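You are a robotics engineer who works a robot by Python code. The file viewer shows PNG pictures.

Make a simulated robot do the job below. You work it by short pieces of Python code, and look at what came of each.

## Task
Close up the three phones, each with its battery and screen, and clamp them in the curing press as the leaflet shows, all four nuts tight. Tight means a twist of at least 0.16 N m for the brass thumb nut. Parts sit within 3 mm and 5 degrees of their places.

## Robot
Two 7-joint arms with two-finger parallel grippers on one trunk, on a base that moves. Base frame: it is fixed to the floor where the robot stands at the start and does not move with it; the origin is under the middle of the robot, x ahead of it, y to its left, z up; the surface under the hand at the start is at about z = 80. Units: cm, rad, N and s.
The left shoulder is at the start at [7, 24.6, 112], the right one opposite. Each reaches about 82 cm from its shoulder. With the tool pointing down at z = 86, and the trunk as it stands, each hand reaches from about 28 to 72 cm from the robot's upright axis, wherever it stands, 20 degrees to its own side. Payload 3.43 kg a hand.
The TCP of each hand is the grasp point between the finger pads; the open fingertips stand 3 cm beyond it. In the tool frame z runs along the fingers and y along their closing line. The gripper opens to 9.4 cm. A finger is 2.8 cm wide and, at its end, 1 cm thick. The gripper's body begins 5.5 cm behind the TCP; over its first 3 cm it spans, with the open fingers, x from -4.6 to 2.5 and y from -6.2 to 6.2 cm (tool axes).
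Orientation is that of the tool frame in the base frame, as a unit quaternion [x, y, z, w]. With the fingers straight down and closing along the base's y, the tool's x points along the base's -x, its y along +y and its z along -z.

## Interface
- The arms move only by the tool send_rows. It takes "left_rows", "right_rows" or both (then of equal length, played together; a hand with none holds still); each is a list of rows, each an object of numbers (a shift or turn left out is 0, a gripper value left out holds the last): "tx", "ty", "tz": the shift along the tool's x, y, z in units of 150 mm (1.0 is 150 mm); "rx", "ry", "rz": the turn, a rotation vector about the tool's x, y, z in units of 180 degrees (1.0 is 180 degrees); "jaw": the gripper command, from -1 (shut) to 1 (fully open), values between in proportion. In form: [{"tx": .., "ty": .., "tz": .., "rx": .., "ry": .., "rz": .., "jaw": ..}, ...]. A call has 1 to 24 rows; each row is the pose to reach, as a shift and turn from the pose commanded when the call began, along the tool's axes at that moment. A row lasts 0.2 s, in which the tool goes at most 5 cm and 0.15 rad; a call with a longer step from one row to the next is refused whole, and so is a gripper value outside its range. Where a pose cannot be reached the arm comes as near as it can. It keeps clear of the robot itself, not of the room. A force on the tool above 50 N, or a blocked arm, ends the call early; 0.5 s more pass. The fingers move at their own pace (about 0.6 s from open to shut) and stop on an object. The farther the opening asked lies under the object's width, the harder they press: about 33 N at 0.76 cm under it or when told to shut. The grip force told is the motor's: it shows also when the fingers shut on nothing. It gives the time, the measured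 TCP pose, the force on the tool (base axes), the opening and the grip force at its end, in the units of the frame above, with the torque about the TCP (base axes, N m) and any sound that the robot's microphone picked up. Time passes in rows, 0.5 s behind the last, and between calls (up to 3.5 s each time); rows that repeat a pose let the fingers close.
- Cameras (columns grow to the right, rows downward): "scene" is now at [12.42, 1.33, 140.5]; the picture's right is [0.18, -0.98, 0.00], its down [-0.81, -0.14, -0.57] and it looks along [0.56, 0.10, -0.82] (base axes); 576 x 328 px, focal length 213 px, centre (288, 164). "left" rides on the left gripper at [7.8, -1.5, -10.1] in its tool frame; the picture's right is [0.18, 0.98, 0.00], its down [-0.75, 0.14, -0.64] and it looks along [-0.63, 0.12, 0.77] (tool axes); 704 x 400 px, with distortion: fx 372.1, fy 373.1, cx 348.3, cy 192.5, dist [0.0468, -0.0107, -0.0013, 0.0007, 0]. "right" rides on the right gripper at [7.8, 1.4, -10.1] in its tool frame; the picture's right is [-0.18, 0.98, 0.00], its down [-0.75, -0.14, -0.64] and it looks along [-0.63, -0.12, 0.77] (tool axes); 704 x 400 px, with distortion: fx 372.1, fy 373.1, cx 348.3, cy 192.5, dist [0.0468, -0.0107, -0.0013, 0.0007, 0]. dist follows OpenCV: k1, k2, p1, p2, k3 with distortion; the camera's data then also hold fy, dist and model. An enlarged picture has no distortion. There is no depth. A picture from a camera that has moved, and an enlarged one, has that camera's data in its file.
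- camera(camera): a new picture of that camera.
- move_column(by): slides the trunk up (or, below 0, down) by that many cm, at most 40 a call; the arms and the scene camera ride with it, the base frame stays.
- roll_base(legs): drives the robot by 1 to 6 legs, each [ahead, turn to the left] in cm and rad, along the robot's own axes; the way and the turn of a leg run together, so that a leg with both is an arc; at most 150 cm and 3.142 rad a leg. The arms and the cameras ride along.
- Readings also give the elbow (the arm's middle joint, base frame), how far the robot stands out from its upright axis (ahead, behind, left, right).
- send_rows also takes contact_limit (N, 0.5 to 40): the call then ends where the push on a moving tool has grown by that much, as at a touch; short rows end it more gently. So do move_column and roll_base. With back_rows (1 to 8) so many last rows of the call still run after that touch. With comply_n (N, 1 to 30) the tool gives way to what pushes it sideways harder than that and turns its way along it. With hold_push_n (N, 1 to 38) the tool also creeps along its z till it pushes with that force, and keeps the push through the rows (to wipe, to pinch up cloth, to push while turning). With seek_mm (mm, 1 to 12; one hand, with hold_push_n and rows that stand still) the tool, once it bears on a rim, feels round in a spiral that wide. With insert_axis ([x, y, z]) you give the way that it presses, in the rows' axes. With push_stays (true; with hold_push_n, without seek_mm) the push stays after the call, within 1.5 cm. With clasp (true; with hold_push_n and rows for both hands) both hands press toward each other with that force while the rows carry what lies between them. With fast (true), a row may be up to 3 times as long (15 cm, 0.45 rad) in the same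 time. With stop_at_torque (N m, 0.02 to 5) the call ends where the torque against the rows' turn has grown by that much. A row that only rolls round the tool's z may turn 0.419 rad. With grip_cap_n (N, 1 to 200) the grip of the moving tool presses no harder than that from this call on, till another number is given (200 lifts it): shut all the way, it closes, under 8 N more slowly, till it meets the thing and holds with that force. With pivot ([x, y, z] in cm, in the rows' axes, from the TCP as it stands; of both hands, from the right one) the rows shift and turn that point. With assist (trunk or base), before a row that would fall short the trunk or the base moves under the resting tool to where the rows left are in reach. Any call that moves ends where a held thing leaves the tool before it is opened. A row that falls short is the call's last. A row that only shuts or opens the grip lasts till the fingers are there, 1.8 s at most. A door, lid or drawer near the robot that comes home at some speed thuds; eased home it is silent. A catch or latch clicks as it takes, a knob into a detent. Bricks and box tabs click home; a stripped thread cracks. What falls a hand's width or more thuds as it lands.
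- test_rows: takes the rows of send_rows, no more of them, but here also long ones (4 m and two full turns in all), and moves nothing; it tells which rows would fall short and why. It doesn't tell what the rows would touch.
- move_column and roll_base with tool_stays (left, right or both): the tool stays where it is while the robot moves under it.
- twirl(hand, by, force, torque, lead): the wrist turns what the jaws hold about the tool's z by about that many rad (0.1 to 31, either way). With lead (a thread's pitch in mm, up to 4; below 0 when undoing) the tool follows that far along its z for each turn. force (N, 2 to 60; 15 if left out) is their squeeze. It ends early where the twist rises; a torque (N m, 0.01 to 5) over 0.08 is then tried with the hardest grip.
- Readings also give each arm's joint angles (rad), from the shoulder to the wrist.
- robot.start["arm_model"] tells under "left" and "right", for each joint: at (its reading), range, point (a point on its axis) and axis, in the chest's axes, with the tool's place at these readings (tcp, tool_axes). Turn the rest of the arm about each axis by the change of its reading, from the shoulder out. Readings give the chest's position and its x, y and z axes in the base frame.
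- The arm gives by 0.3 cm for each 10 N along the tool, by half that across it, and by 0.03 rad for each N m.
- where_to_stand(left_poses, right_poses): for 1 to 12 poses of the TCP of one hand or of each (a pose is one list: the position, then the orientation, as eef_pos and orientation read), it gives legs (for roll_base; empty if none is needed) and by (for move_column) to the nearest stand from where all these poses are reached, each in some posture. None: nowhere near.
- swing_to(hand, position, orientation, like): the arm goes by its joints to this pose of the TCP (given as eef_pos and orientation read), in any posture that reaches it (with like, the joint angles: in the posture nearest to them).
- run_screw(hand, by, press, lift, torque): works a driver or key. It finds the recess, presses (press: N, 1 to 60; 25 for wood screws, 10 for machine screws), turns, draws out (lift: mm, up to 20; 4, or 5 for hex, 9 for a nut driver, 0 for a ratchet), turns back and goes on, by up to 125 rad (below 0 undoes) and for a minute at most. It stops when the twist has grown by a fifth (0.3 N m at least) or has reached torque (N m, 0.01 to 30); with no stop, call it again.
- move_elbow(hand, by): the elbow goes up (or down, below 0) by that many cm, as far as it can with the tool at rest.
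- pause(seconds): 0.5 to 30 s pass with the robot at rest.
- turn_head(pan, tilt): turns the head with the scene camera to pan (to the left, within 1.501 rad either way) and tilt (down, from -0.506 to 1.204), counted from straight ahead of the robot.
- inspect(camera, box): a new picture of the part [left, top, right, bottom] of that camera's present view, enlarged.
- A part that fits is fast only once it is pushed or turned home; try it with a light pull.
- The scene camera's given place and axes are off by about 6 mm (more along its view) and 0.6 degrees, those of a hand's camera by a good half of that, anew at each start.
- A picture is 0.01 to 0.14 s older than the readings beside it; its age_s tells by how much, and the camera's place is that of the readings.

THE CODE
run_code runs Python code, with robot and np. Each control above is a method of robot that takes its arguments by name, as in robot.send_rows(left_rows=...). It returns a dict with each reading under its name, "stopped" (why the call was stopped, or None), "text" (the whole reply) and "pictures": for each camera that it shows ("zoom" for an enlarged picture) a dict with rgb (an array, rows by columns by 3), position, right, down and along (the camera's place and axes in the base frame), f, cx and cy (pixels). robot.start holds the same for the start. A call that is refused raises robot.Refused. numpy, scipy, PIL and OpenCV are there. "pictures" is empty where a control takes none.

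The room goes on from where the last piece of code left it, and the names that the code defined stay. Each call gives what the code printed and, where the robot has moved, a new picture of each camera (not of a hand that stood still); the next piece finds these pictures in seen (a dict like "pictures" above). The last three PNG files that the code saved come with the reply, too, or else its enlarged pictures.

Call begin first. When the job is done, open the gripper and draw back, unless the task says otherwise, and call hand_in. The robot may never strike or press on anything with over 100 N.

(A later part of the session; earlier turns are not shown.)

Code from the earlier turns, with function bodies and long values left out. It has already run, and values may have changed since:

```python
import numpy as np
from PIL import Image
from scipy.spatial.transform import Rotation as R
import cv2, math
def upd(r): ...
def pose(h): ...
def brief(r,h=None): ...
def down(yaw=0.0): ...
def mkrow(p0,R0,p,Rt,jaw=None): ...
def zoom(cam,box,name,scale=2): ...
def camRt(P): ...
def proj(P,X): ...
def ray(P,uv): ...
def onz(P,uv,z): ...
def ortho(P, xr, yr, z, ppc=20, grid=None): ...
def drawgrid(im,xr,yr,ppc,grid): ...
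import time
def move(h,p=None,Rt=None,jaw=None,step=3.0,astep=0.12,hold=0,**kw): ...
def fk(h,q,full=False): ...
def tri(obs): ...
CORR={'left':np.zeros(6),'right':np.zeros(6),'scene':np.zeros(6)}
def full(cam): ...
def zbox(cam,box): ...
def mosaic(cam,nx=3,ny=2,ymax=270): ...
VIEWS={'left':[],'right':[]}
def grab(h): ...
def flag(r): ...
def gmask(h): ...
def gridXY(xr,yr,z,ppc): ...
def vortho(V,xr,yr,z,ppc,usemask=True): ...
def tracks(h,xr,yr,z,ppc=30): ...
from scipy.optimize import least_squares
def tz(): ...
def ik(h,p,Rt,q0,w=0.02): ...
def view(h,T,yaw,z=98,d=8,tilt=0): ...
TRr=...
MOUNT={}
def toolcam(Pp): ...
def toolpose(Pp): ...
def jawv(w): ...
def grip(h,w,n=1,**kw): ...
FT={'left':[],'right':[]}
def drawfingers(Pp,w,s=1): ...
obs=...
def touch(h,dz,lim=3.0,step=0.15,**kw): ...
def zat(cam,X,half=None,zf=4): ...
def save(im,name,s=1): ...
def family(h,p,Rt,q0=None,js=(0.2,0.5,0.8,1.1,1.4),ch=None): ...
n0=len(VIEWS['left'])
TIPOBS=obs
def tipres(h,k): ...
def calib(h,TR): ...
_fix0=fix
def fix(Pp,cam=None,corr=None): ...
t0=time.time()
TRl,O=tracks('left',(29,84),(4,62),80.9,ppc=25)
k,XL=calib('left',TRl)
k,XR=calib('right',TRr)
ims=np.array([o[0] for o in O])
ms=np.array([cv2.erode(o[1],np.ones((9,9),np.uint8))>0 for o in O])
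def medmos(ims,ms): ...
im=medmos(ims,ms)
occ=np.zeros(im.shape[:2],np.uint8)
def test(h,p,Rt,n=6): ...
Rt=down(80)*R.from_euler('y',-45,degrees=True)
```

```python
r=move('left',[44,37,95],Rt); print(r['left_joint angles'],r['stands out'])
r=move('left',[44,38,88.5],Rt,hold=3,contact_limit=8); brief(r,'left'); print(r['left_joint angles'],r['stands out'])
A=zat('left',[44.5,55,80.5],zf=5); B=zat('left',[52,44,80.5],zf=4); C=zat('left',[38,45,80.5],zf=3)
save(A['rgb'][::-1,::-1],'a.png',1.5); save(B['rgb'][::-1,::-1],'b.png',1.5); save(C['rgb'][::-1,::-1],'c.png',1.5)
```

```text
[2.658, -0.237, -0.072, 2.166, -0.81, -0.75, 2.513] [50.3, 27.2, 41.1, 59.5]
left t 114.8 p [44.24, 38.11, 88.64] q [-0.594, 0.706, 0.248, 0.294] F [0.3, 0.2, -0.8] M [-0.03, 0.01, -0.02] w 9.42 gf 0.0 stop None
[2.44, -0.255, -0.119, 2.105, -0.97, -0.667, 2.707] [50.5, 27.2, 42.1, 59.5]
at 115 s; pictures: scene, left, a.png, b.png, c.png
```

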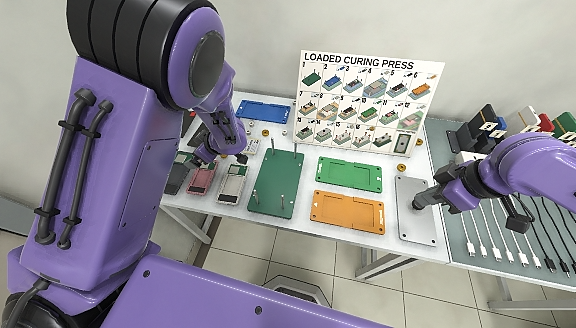

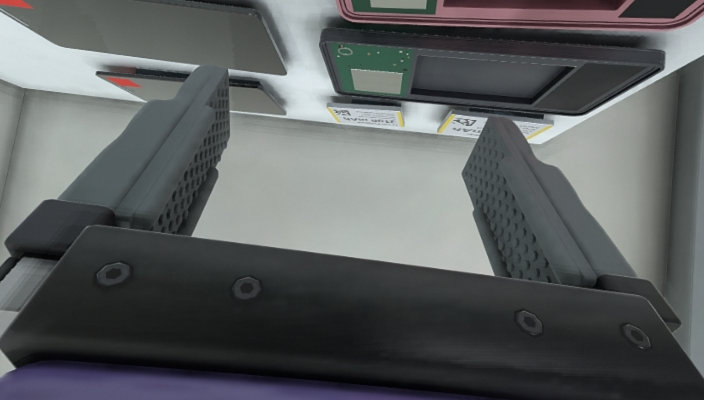

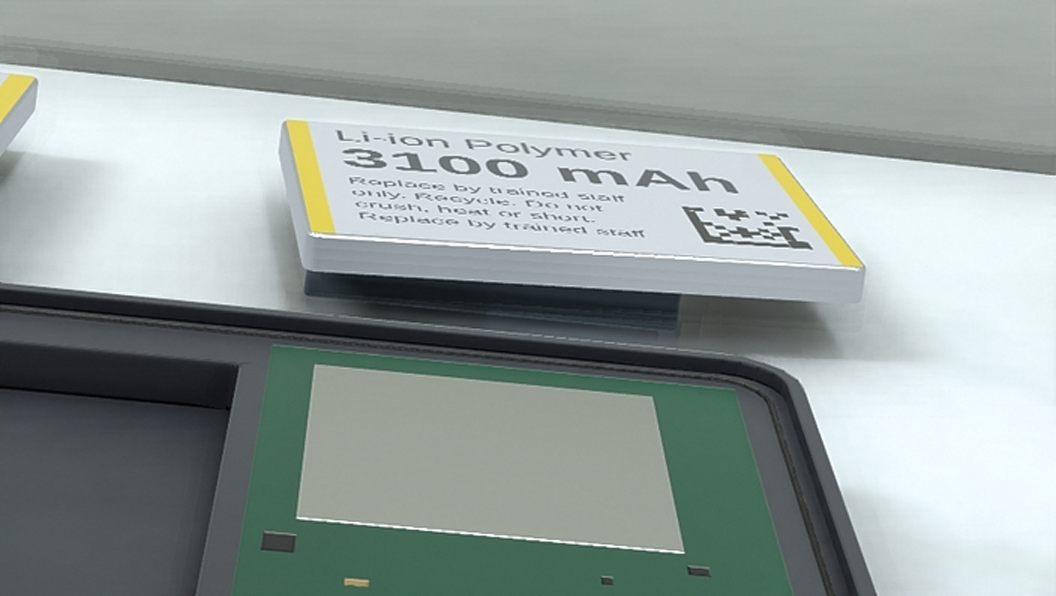

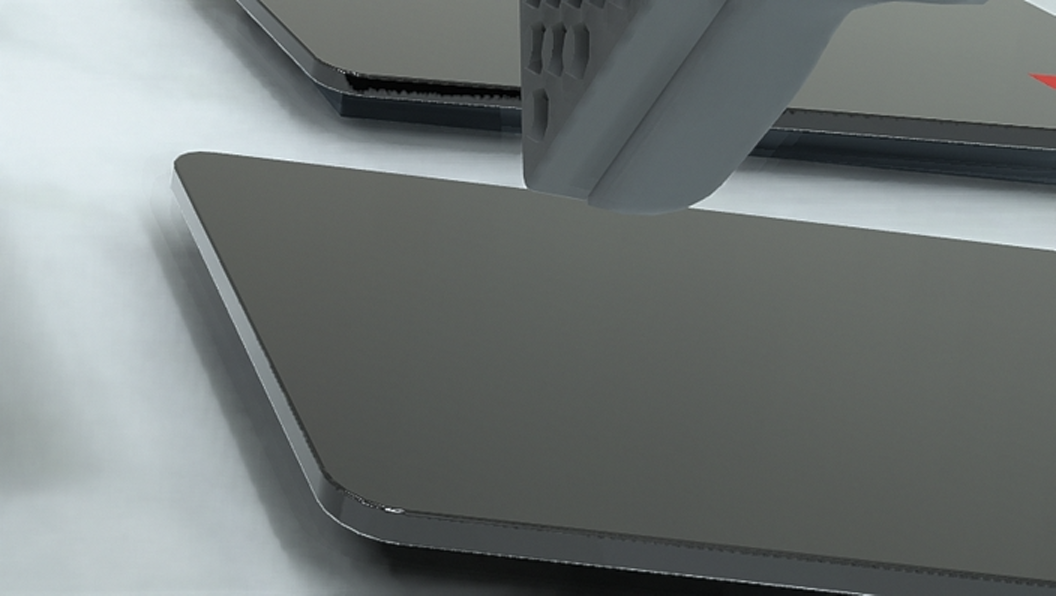

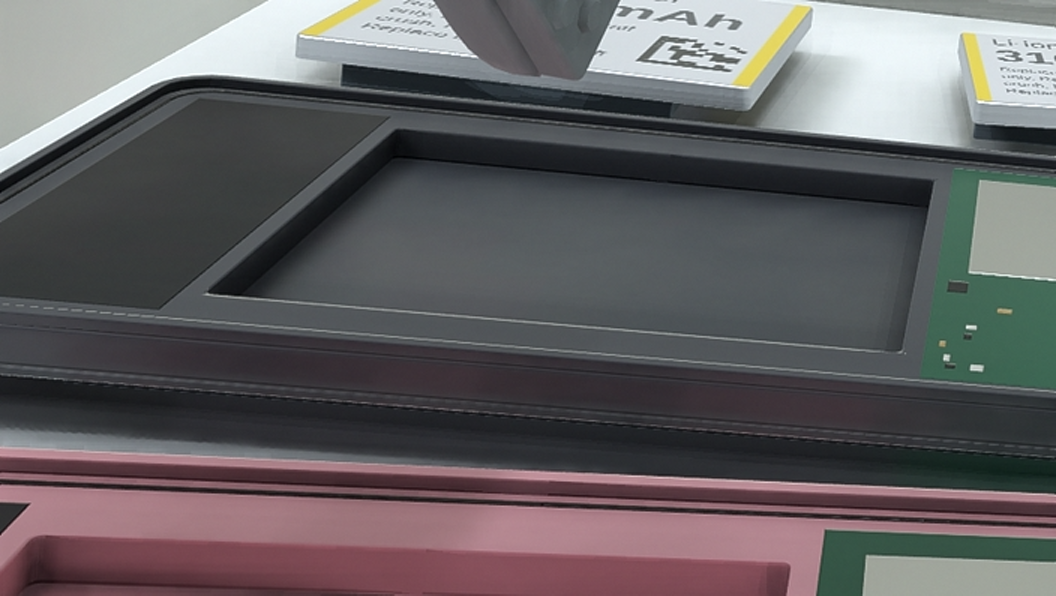

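```python
r=move('left',[44,36,98],Rt); r=move('left',[44,34,100],down(60))
def medo(h,xr,yr,z,ppc,sel=None):
    Os=[vortho(V,xr,yr,z,ppc) for i,V in enumerate(VIEWS[h]) if sel is None or i in sel]
    Os=[o for o in Os if (o[1]>0).mean()>0.1]
    import warnings
    with warnings.catch_warnings():
        warnings.simplefilter('ignore')
        return medmos(np.array([o[0] for o in Os]),np.array([o[1]>0 for o in Os]))
def ticks(im,xr,yr,ppc,g=1):
    im=im.copy()
    for x in np.arange(np.ceil(xr[0]/g)*g,xr[1],g):
        v=int(round((xr[1]-x)*ppc)); cv2.line(im,(0,v),(8,v),(255,0,0),1); cv2.putText(im,'%g'%x,(9,v+4),0,0.4,(255,0,0),1)
    for y in np.arange(np.ceil(yr[0]/g)*g,yr[1],g):
        u=int(round((yr[1]-y)*ppc)); cv2.line(im,(u,0),(u,8),(255,0,0),1); cv2.putText(im,'%g'%y,(u-8,20),0,0.4,(255,0,0),1)
    return im
xr,yr=(29.5,48.5),(22.5,53)
im=medo('left',xr,yr,81.2,50); save(ticks(im,xr,yr,50),'a.png')
xr,yr=(51,59),(23,32)
xr,yr=(43,48.5),(23,33)
im=vortho(VIEWS['left'][4],xr,yr,81.13,120)[0]; save(ticks(im,xr,yr,120),'b.png')
```

```text
at 118 s; pictures: scene, left, a.png, b.png
```

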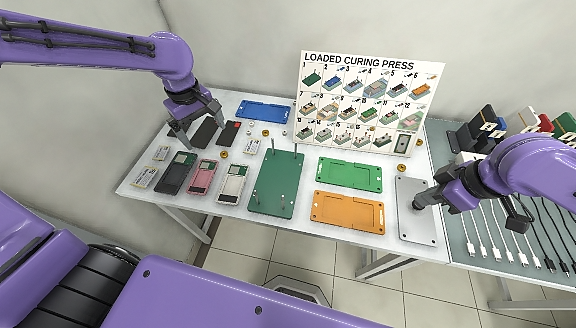

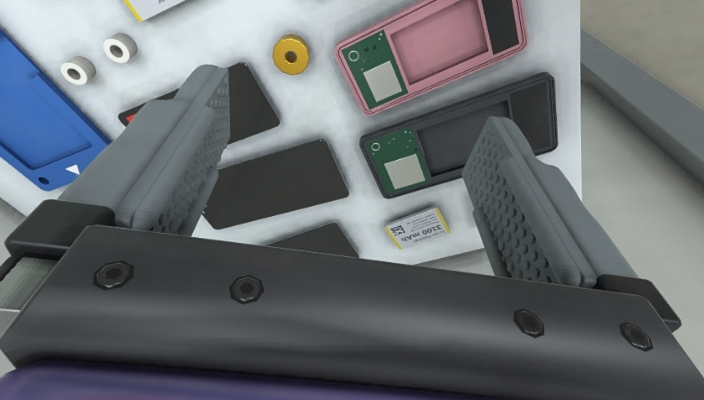

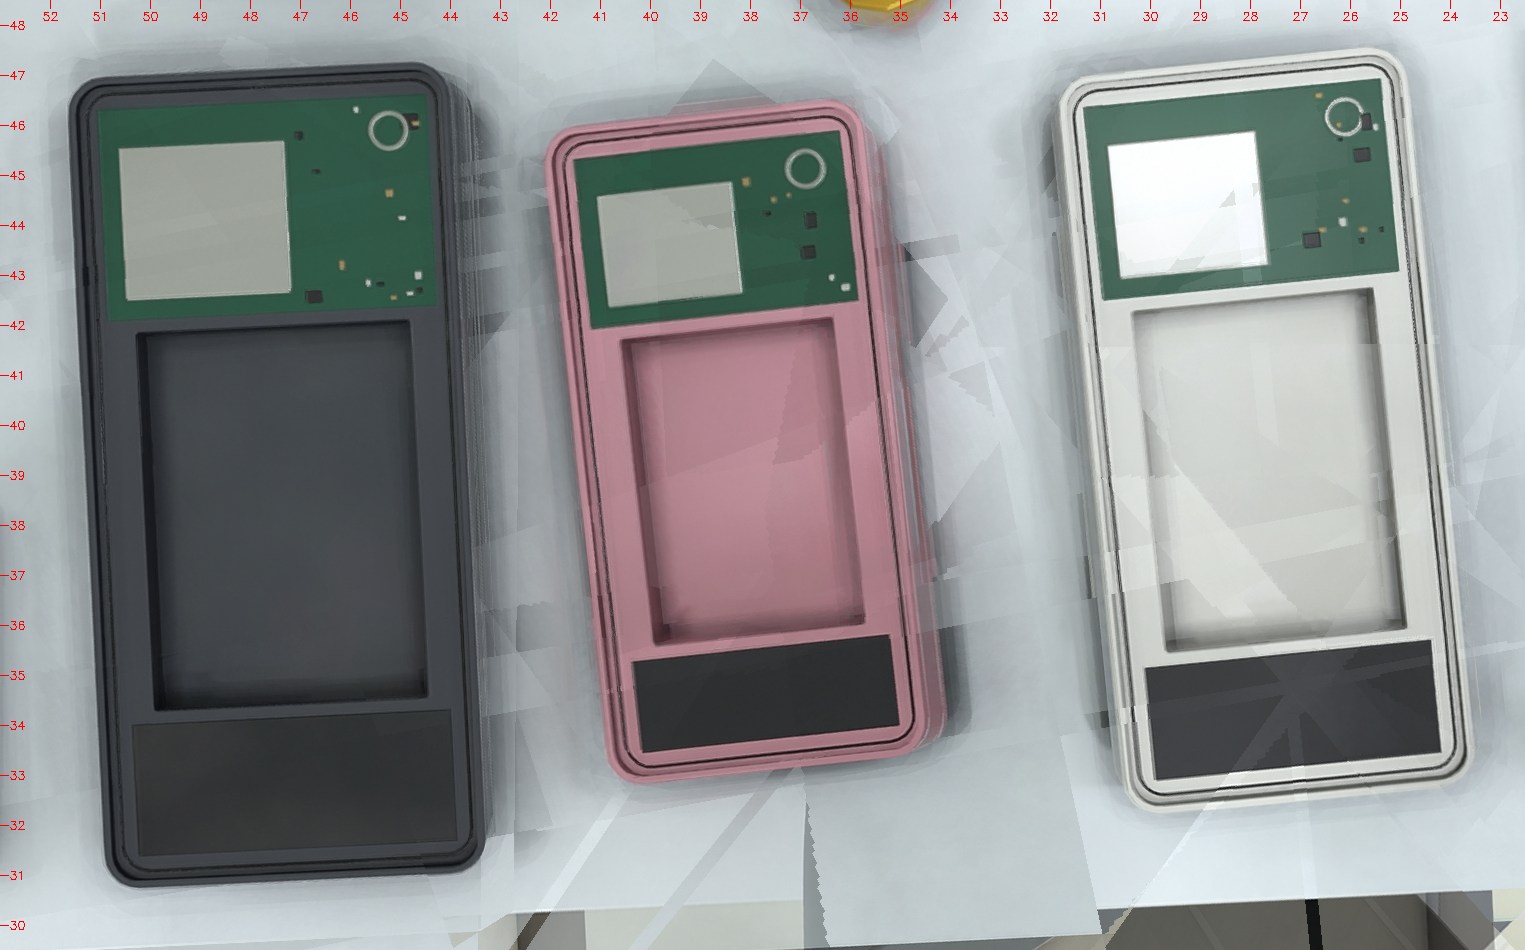

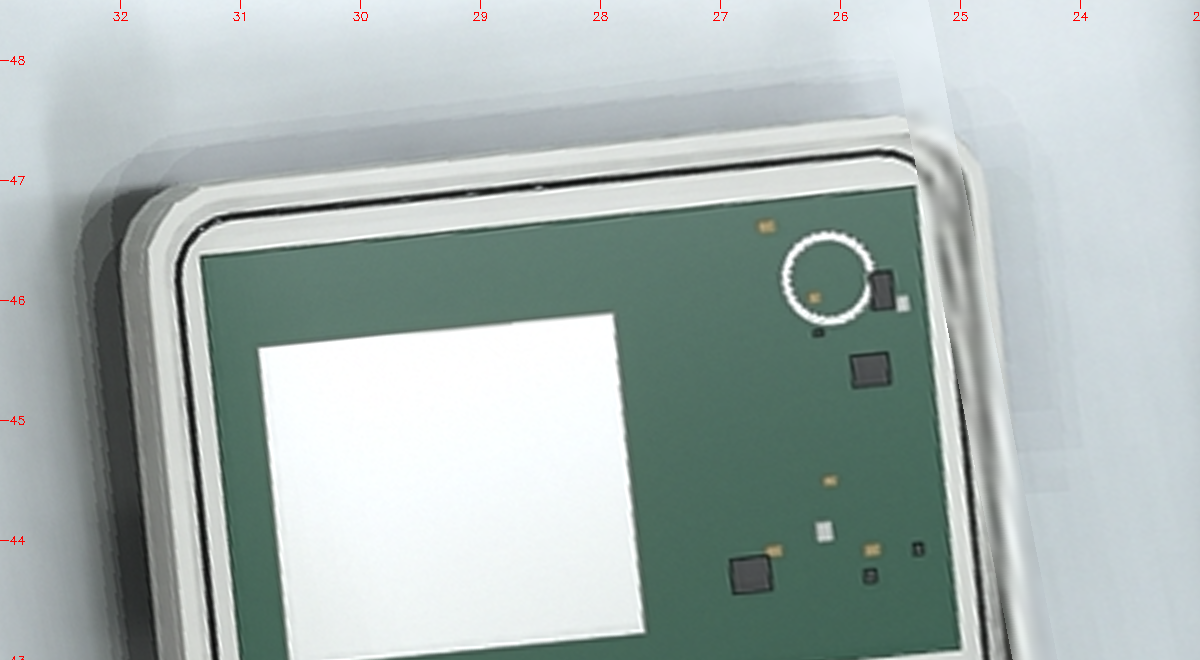

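```python
from scipy.ndimage import map_coordinates, gaussian_filter1d
def rot2(t): t=np.radians(t); return np.array([[np.cos(t),-np.sin(t)],[np.sin(t),np.cos(t)]])
def fitrect(im,xr,yr,ppc,g,srch=0.12,frac=0.75,skip=0,verbose=False):
    cx,cy,th,L,W=g; imf=im.astype(np.float32)
    for it in range(3):
        A=[];b=[]; s_=srch if it==0 else min(srch,0.06)
        for (n,t,hl,ht,kk) in (((1,0),(0,1),L/2,W/2,0),((-1,0),(0,1),L/2,W/2,0),((0,1),(1,0),W/2,L/2,1),((0,-1),(1,0),W/2,L/2,1)):
            n=np.array(n,float); t=np.array(t,float); Rm=rot2(th)
            for s in np.linspace(-frac*ht,frac*ht,10):
                if kk==1 and abs(s)<skip: continue
                ds=np.arange(-s_-0.03,s_+0.031,0.005); ss=s+np.linspace(-0.2,0.2,9)
                Pl=(hl+ds)[:,None,None]*n+ss[None,:,None]*t; Pw=Pl@Rm.T+[cx,cy]
                pr=np.stack([map_coordinates(imf[...,c],[(xr[1]-Pw[...,0])*ppc,(yr[1]-Pw[...,1])*ppc],order=1).mean(1) for c in range(3)],-1)
                gr=np.linalg.norm(gaussian_filter1d(pr,2.5,axis=0,order=1),axis=1); gr[:6]=0; gr[-6:]=0
                d=ds[gr.argmax()]; nw=Rm@n; pl=hl*n+s*t
                A.append([nw[0],nw[1],np.radians(1)*(pl[0]*n[1]-pl[1]*n[0]),0.5*(kk==0),0.5*(kk==1)]); b.append(d)
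        A=np.array(A); b=np.array(b); w=np.ones(len(b))
        for _ in range(8):
            x=np.linalg.lstsq(A*w[:,None],b*w,rcond=None)[0]; e=b-A@x; w=1/np.sqrt(1+(e/0.015)**2)
        cx,cy,th,L,W=np.array([cx,cy,th,L,W])+x
    return np.array([cx,cy,th,L,W]),float(np.median(np.abs(e)))
def rectpts(g):
    cx,cy,th,L,W=g[:5]; return (np.array([[1,1],[1,-1],[-1,-1],[-1,1]])*[L/2,W/2])@rot2(th).T+[cx,cy]
def drawrect(im,xr,yr,ppc,g,col=(255,0,0)):
    p=rectpts(g); uv=np.c_[(yr[1]-p[:,1])*ppc,(xr[1]-p[:,0])*ppc]; cv2.polylines(im,[np.round(uv*16).astype(np.int32)],True,col,1,cv2.LINE_AA,4)
PART={}; outs=[]
def meas(name,h,g,z,srch=0.15,skip=0,ppc=50,sel=None):
    p=rectpts(g); xr=(np.floor(p[:,0].min()-0.6),np.ceil(p[:,0].max()+0.6)); yr=(np.floor(p[:,1].min()-0.6),np.ceil(p[:,1].max()+0.6))
    im=medo(h,xr,yr,z,ppc,sel); f,e=fitrect(im,xr,yr,ppc,g,srch,skip=skip); PART[name]=f; print(name,f.round(3),round(e,3)); drawrect(im,xr,yr,ppc,f); return im
def tile(ims,W=1500):
    rows=[[]]; w=0
    for im in ims:
        if w+im.shape[1]>W and rows[-1]: rows.append([]); w=0
        rows[-1].append(im); w+=im.shape[1]
    rs=[]
    for r_ in rows:
        H=max(i.shape[0] for i in r_); a=np.hstack([np.pad(i,((0,H-i.shape[0]),(0,0),(0,0))) for i in r_]); rs.append(a)
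    Wm=max(a.shape[1] for a in rs); return np.vstack([np.pad(a,((0,0),(0,Wm-a.shape[1]),(0,0))) for a in rs])
o=[meas('hL','left',(39.02,47.46,2.7,16.0,7.55),81.27,0.1),meas('hS','left',(39.68,38.26,6.1,13.2,6.25),81.27,0.1),meas('hM','left',(39.9,27.66,5.4,14.7,6.9),81.27,0.1)]
save(tile(o),'a.png')
o=[meas('bayL','left',(38.19,47.35,2.7,7.56,5.47),81.13,0.08),meas('bayS','left',(38.87,38.14,6.1,6.15,4.29),81.13,0.08),meas('bayM','left',(39.1,27.62,5.4,6.85,4.88),81.13,0.08)]
o+=[meas('bL','left',(34.5,56.62,-0.5,7.45,5.25),80.99,0.25),meas('bS','left',(44.75,57.1,9.5,6.0,4.1),80.99,0.25),meas('bM','left',(55.65,27.25,2.5,6.7,4.7),80.99,0.25)]
save(tile(o),'b.png')
o=[meas('sL','left',(57.85,46.6,-1,15.8,7.2),80.88,0.25),meas('sS','left',(59.5,37.9,2.8,12.85,5.95),80.88,0.25),meas('sM','left',(59.7,57.3,5.8,14.4,6.6),80.88,0.25)]
save(tile(o),'c.png')
```

```text
hL [39.008 47.443  2.765 16.196  7.616] 0.001
hS [39.671 38.283  6.064 13.183  6.084] 0.003
hM [39.906 27.694  5.623 14.51   6.987] 0.0
bayL [38.204 47.392  2.783  7.606  5.529] 0.0
bayS [38.877 38.18   6.087  6.207  4.313] 0.0
bayM [39.108 27.617  5.63   6.904  4.906] 0.0
bL [34.703 56.575 -0.253  7.445  5.356] 0.001
bS [44.749 57.116  9.575  5.512  4.168] 0.001
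bM [55.574 27.239  2.847  6.423  4.735] 0.001
sL [57.931 46.655 -0.557 15.792  7.198] 0.0
sS [59.549 37.912  2.816 12.792  5.996] 0.001
sM [59.663 57.432  5.879 14.389  6.605] 0.001
at 118 s; pictures: a.png, b.png, c.png
```

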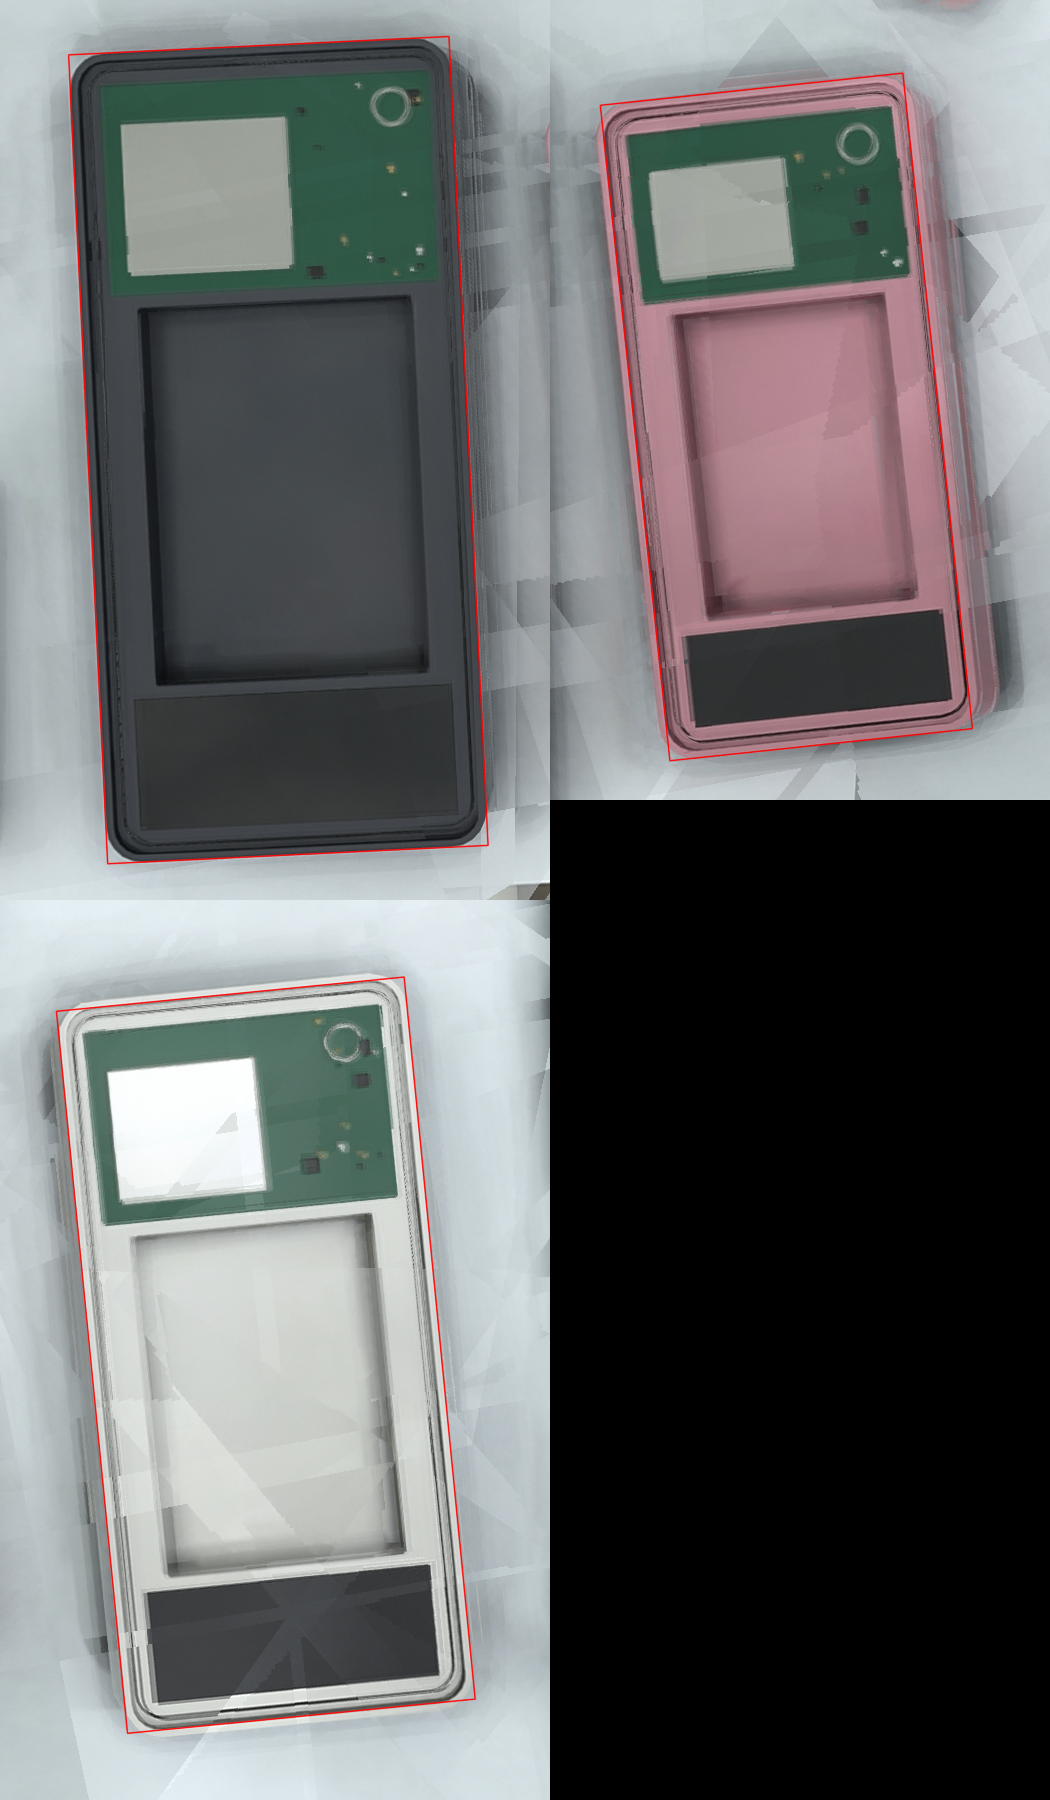

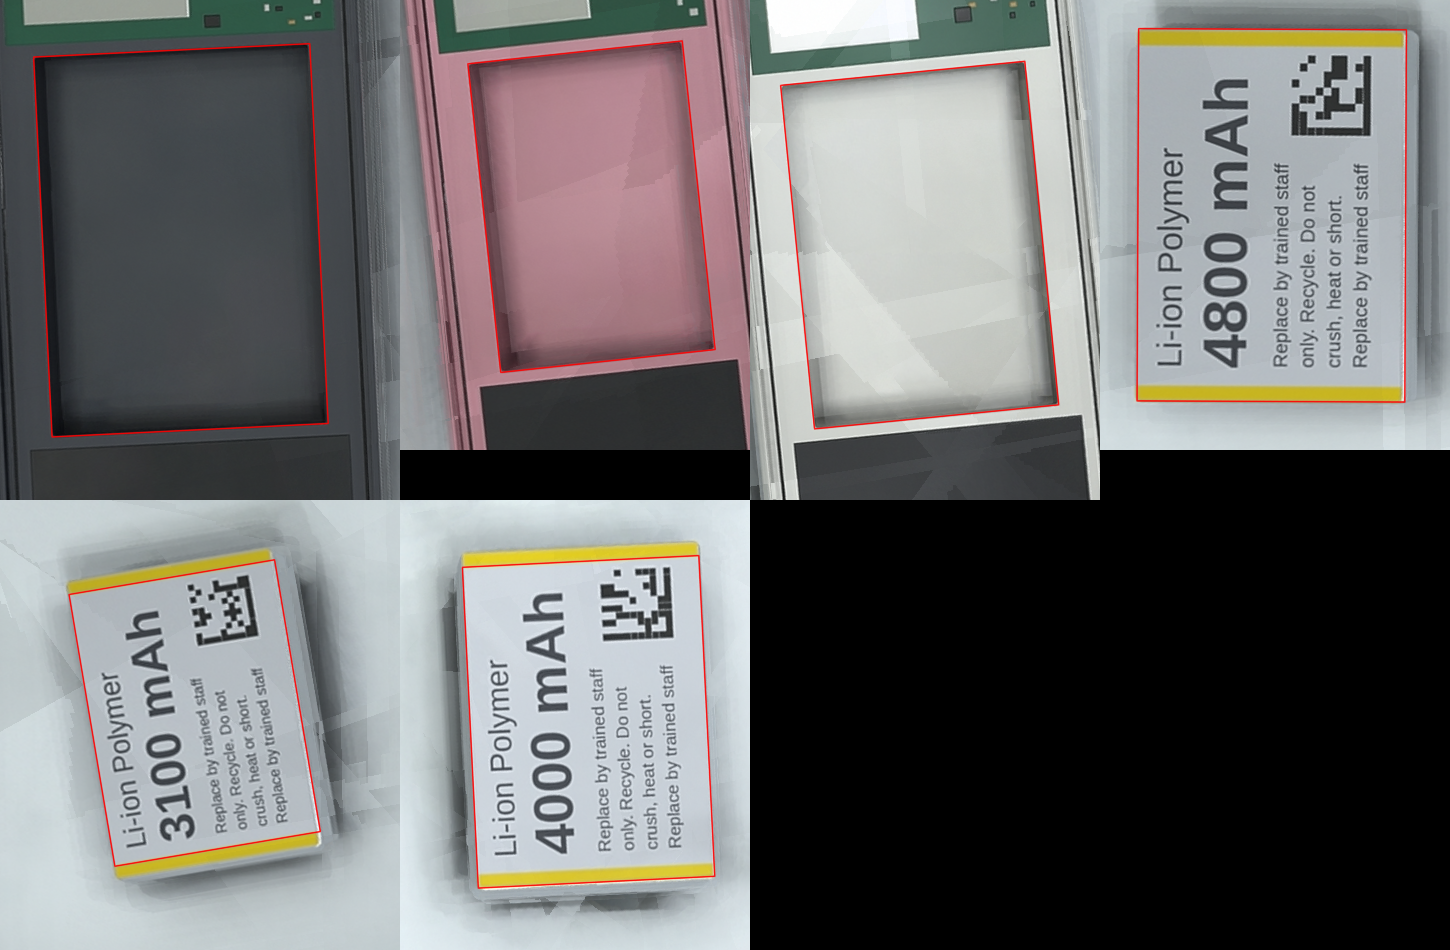

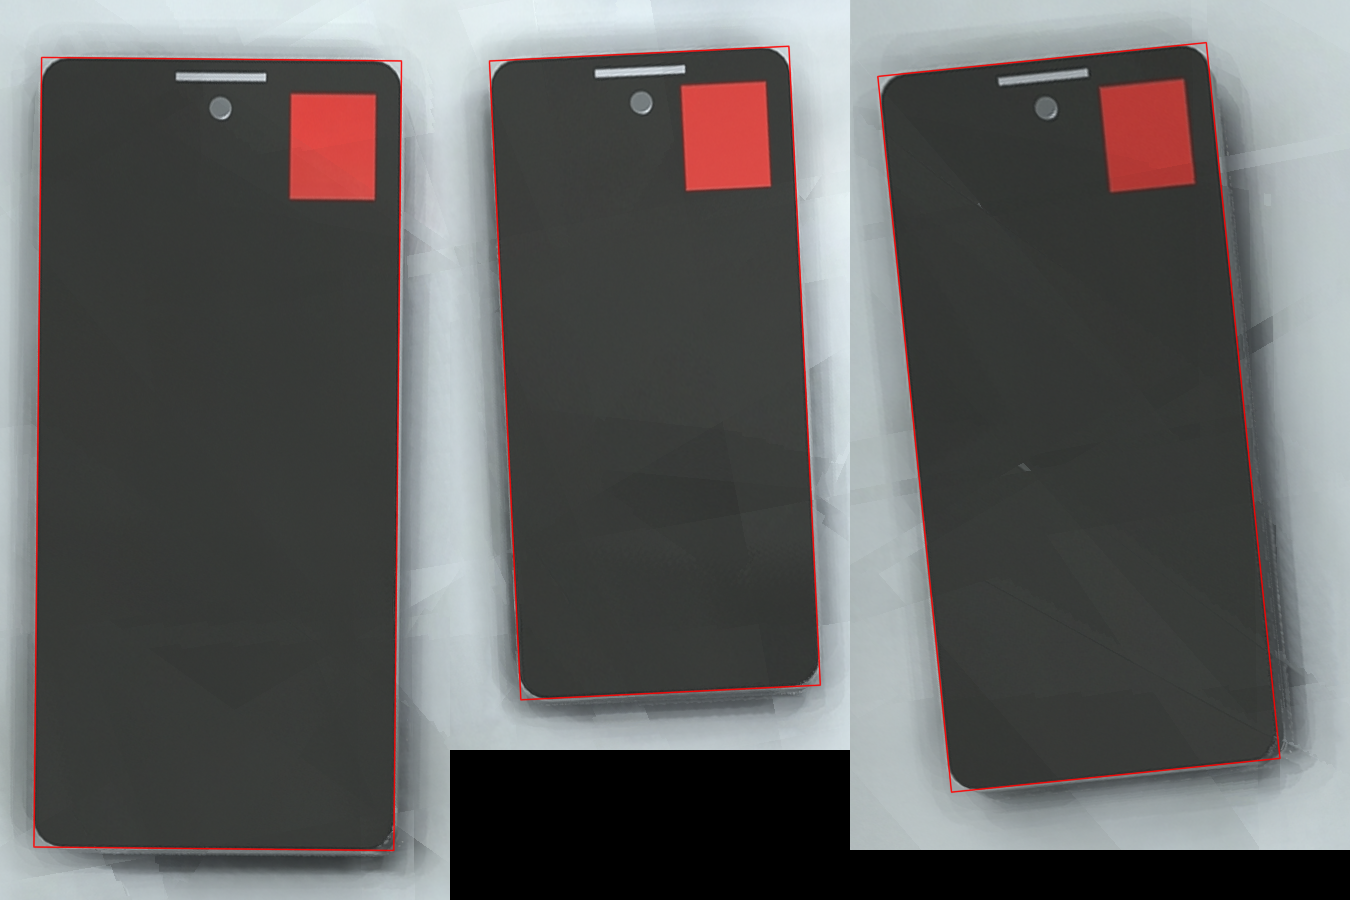

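```python
PART['hL']=np.array([39.004,47.43,2.78,16.2,7.6]);PART['hM']=np.array([39.904,27.695,5.63,14.8,7.0]);PART['hS']=np.array([39.673,38.265,6.08,13.2,6.4])
PART['bM']=np.array([55.725,27.246,2.85,6.74,4.74]);PART['bS'][3:]=[6.04,4.14];PART['bL'][3:]=[7.44,5.36]
o=[meas('tL','left',(74.3,29.3,93.1,21.3,10),80.88,0.3,skip=2,ppc=40),meas('tM','right',(39.9,-8.6,92.7,21.3,10),80.89,0.3,skip=2,ppc=40),meas('tS','right',(53.05,-7.9,-87.7,21.3,10),80.89,0.3,skip=2,ppc=40)]
meas('pL','left',(74.3,29.3,93.1,16.3,7.75),80.88,0.25,skip=2); meas('pM','right',(39.9,-8.6,92.7,14.9,7.1),80.89,0.25,skip=2); meas('pS','right',(53.05,-7.9,-87.7,13.3,6.5),80.89,0.25,skip=2)
save(tile(o,1000),'a.png')
ims=[]
for i in (7,16,17,4):
    xr,yr=(31,58),(5,23)
    ims.append(ticks(vortho(VIEWS['left'][i],xr,yr,88.3,20)[0],xr,yr,20,2))
save(tile(ims),'b.png')
```

```text
tL [74.312 29.178 93.038 21.2    9.999] 0.0
tM [39.811 -8.682 92.78  21.257 10.023] 0.008
tS [ 52.883  -7.798 -87.605  21.224  10.231] 0.004
pL [74.314 29.172 93.041 16.289  7.699] 0.0
pM [39.812 -8.682 92.753 14.92   7.102] 0.001
pS [ 52.99   -7.804 -87.576  13.333   6.504] 0.001
at 118 s; pictures: a.png, b.png
```

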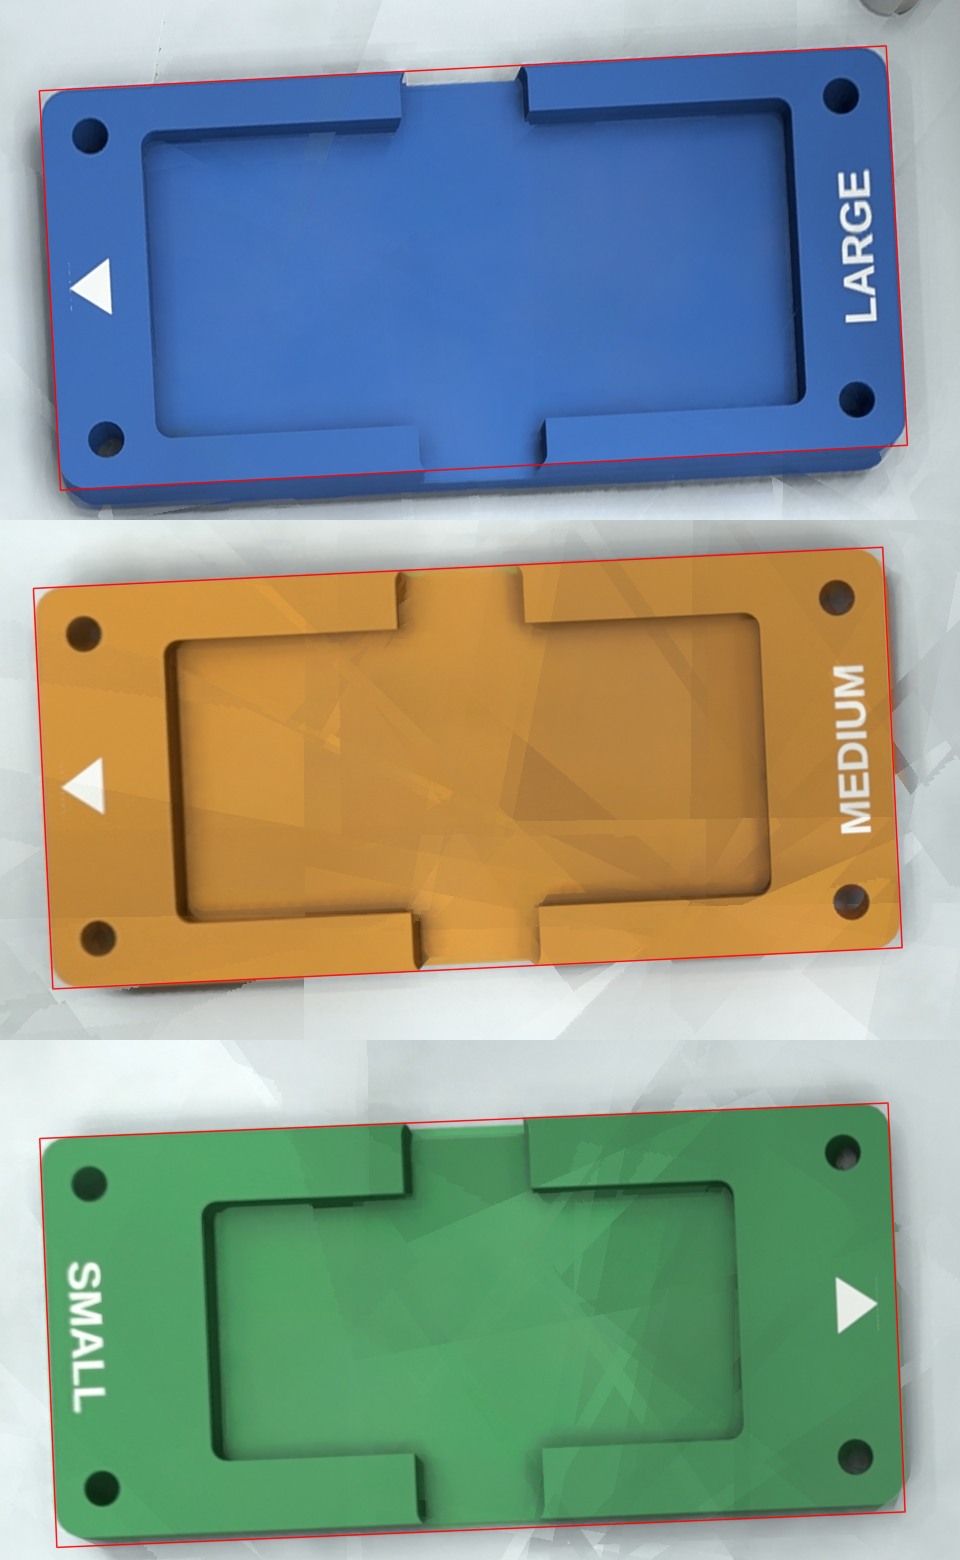

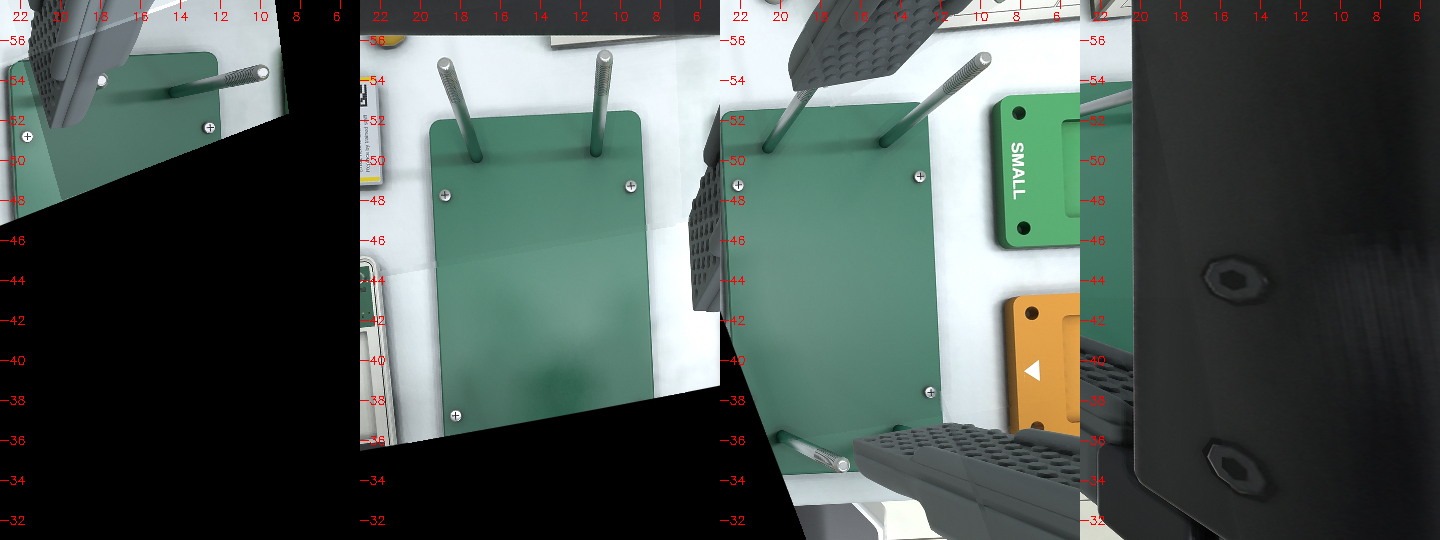

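```python
for k_ in 'LMS':
    PART['t'+k_]=np.r_[PART['p'+k_][:3],21.2,10]
r=move('left',[42,26,104],down(10))
for T,yaw,z,d,tilt in (((37,16),0,103,0,15),((36,14),-70,101,4,8),((53,14),-70,101,4,8),((53,14),10,101,4,8)):
    r=view('left',T,yaw,z,d,tilt); V=grab('left')
    if r['stopped']: break
TRl,O=tracks('left',(29,70),(-2,42),81.1,ppc=25) ; TR2,_=tracks('left',(29,84),(36,62),81.0,ppc=25); TR3,_=tracks('left',(66,84),(14,42),80.9,ppc=25)
k,XL=calib('left',TRl+TR2+TR3)
ims=[]
for i in (16,17,18,19,20,21):
    xr,yr=(32,57),(7,21)
    ims.append(ticks(vortho(VIEWS['left'][i],xr,yr,89.3,20)[0],xr,yr,20,2))
save(tile(ims,1700),'b.png')
```

```text
left t 121.9 p [37.05, 15.8, 103.0] q [-0.001, 0.991, -0.001, -0.13] F [0.6, -0.1, -0.6] M [0.0, -0.01, -0.02] w 9.42 gf 0.0 stop None
    [2.712, 0.527, 0.599, 2.066, -0.105, -1.525, 1.22] [48.0, 27.2, 45.2, 59.5]
left t 125.0 p [34.61, 18.03, 100.93] q [0.575, 0.816, 0.037, -0.056] F [-0.2, -0.6, -0.4] M [-0.02, -0.01, 0.0] w 9.42 gf 0.0 stop None
    [2.597, 0.796, 0.815, 2.311, -0.529, -1.627, 0.408] [44.9, 27.2, 51.4, 59.5]
left t 127.1 p [51.84, 17.72, 101.16] q [0.571, 0.818, 0.041, -0.056] F [-0.6, -0.4, -0.4] M [-0.01, 0.01, 0.02] w 9.42 gf 0.0 stop None
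    [2.279, 0.524, 0.871, 1.634, -0.506, -1.702, 0.119] [58.4, 27.2, 45.1, 59.5]
left t 130.4 p [48.75, 13.4, 100.94] q [-0.087, 0.994, -0.004, -0.07] F [0.1, 0.1, 0.2] M [-0.04, 0.03, 0.02] w 9.42 gf 0.1 stop None
    [2.47, 0.325, 0.611, 1.672, -0.154, -1.435, 1.232] [57.6, 27.2, 39.6, 59.5]
n 376 2003 med err 0.09 corr [ 0.0015  0.007   0.005  -0.1634  0.1349  0.7486] sd [0.0004 0.0006 0.0008 0.0111 0.016  0.0354] pose sd [0.0009 0.001  0.0008 0.0594 0.0513 0.0503] tip 1.5
at 130 s; pictures: scene, left, b.png
```

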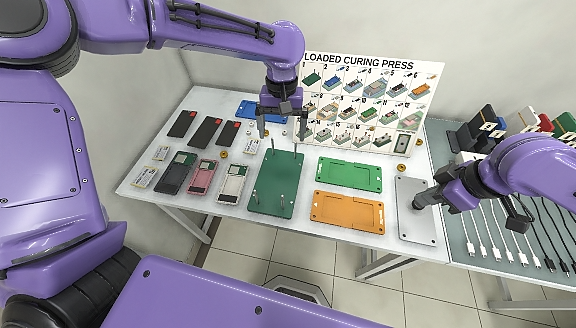

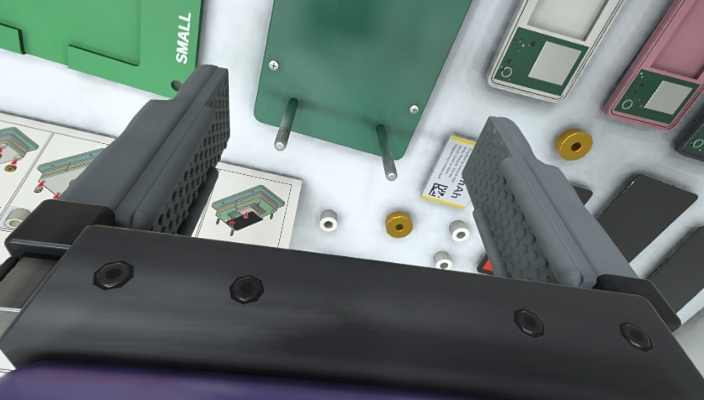

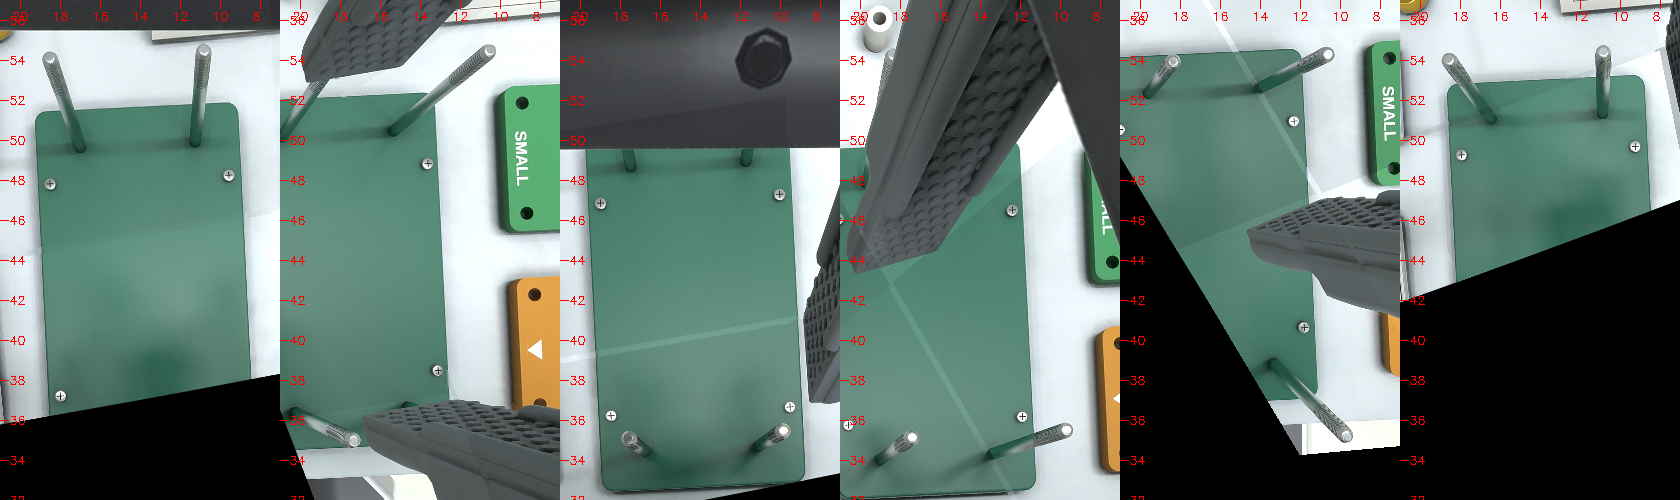

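```python
PG={'FL':(53.9,18.45),'FR':(54.3,10.75),'NL':(35.1,17.45),'NR':(35.5,9.8)}
sel={'FL':(16,20,21,7),'FR':(16,17,20,21),'NL':(17,18,19,20),'NR':(18,19,18,19)}
rows=[]
for k_,g in PG.items():
    ims=[]
    for i in sel[k_]:
        xr,yr=(g[0]-0.8,g[0]+0.8),(g[1]-0.8,g[1]+0.8); im=vortho(VIEWS['left'][i],xr,yr,89.45,150)[0]
        cv2.drawMarker(im,(120,120),(255,0,0),cv2.MARKER_CROSS,10,1); ims.append(im)
    rows.append(np.hstack(ims))
save(np.vstack(rows),'a.png')
```

```text
at 130 s; pictures: a.png
```

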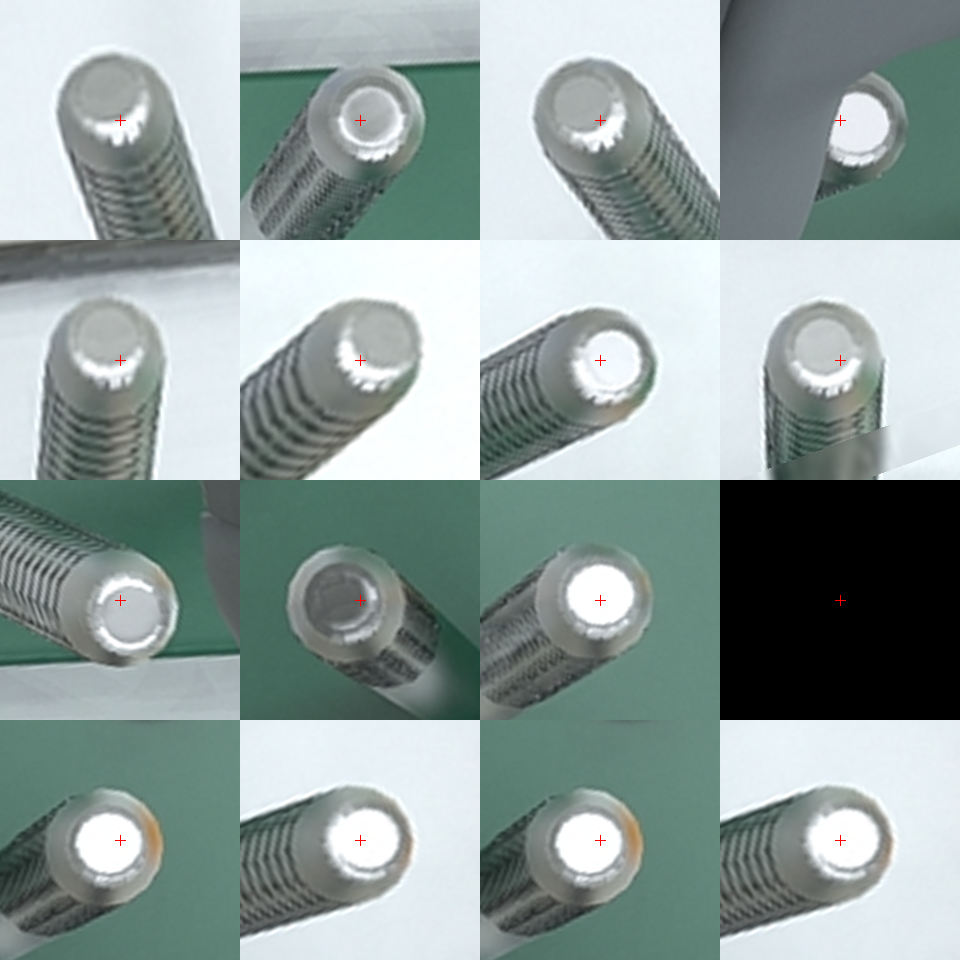

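```python
px={'FL':[(16,106,90),(20,128,116),(21,102,100),(7,138,122)],'FR':[(16,106,93),(17,144,95),(20,132,117),(21,102,105)],'NL':[(17,131,135),(18,98,118),(19,120,115)],'NR':[(18,108,123),(19,126,118)]}
POST={}
for k_,g in PG.items():
    ob=[]
    for i,u,v in px[k_]:
        F=fix(VIEWS['left'][i]['full']); ob.append((F,proj(F,[g[0]+0.8-v/150,g[1]+0.8-u/150,89.45])))
    POST[k_]=tri(ob); print(k_,POST[k_].round(3))
LOC={'FL':(9.4,3.8),'FR':(9.4,-3.8),'NL':(-9.4,3.8),'NR':(-9.4,-3.8)}
s=least_squares(lambda k:np.concatenate([rot2(k[2])@LOC[n]+k[:2]-POST[n][:2] for n in LOC]),[44.7,14,3]); PRESS=s.x; print(PRESS,s.fun.round(3))
im=meas('base','left',(PRESS[0],PRESS[1],PRESS[2],24,13.4),81.27,0.35,ppc=30); save(im,'a.png')
# near base screws and wall
print([x.round(2) for x in XL if 7<x[1]<21.5 and 33<x[0]<57][:30])
save(fix(VIEWS['left'][12]['full']),'b.png',1.5)
```

```text
FL [53.843 18.454 89.809]
FR [54.222 10.871 89.811]
NL [35.076 17.546 89.807]
NR [35.452  9.935 89.74 ]
[44.64849182 14.20142651  2.81674701] [ 0.007  0.004  0.002 -0.003 -0.003 -0.011 -0.005  0.009]
base [44.629 14.227  2.813 23.899 13.53 ] 0.005
[array([51.35, 20.4 , 81.47]), array([51.29, 20.69, 81.48]), array([51.11, 20.37, 81.46]), array([37.42, 19.76, 81.49]), array([51.31, 20.15, 81.46]), array([37.3 , 19.7 , 81.48]), array([51.93,  8.86, 81.46]), array([56.69,  8.26, 81.19]), array([51.96,  8.26, 81.4 ]), array([37.4 , 19.9 , 81.48]), array([53.63, 18.72, 81.26])]
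at 130 s; pictures: a.png, b.png
```

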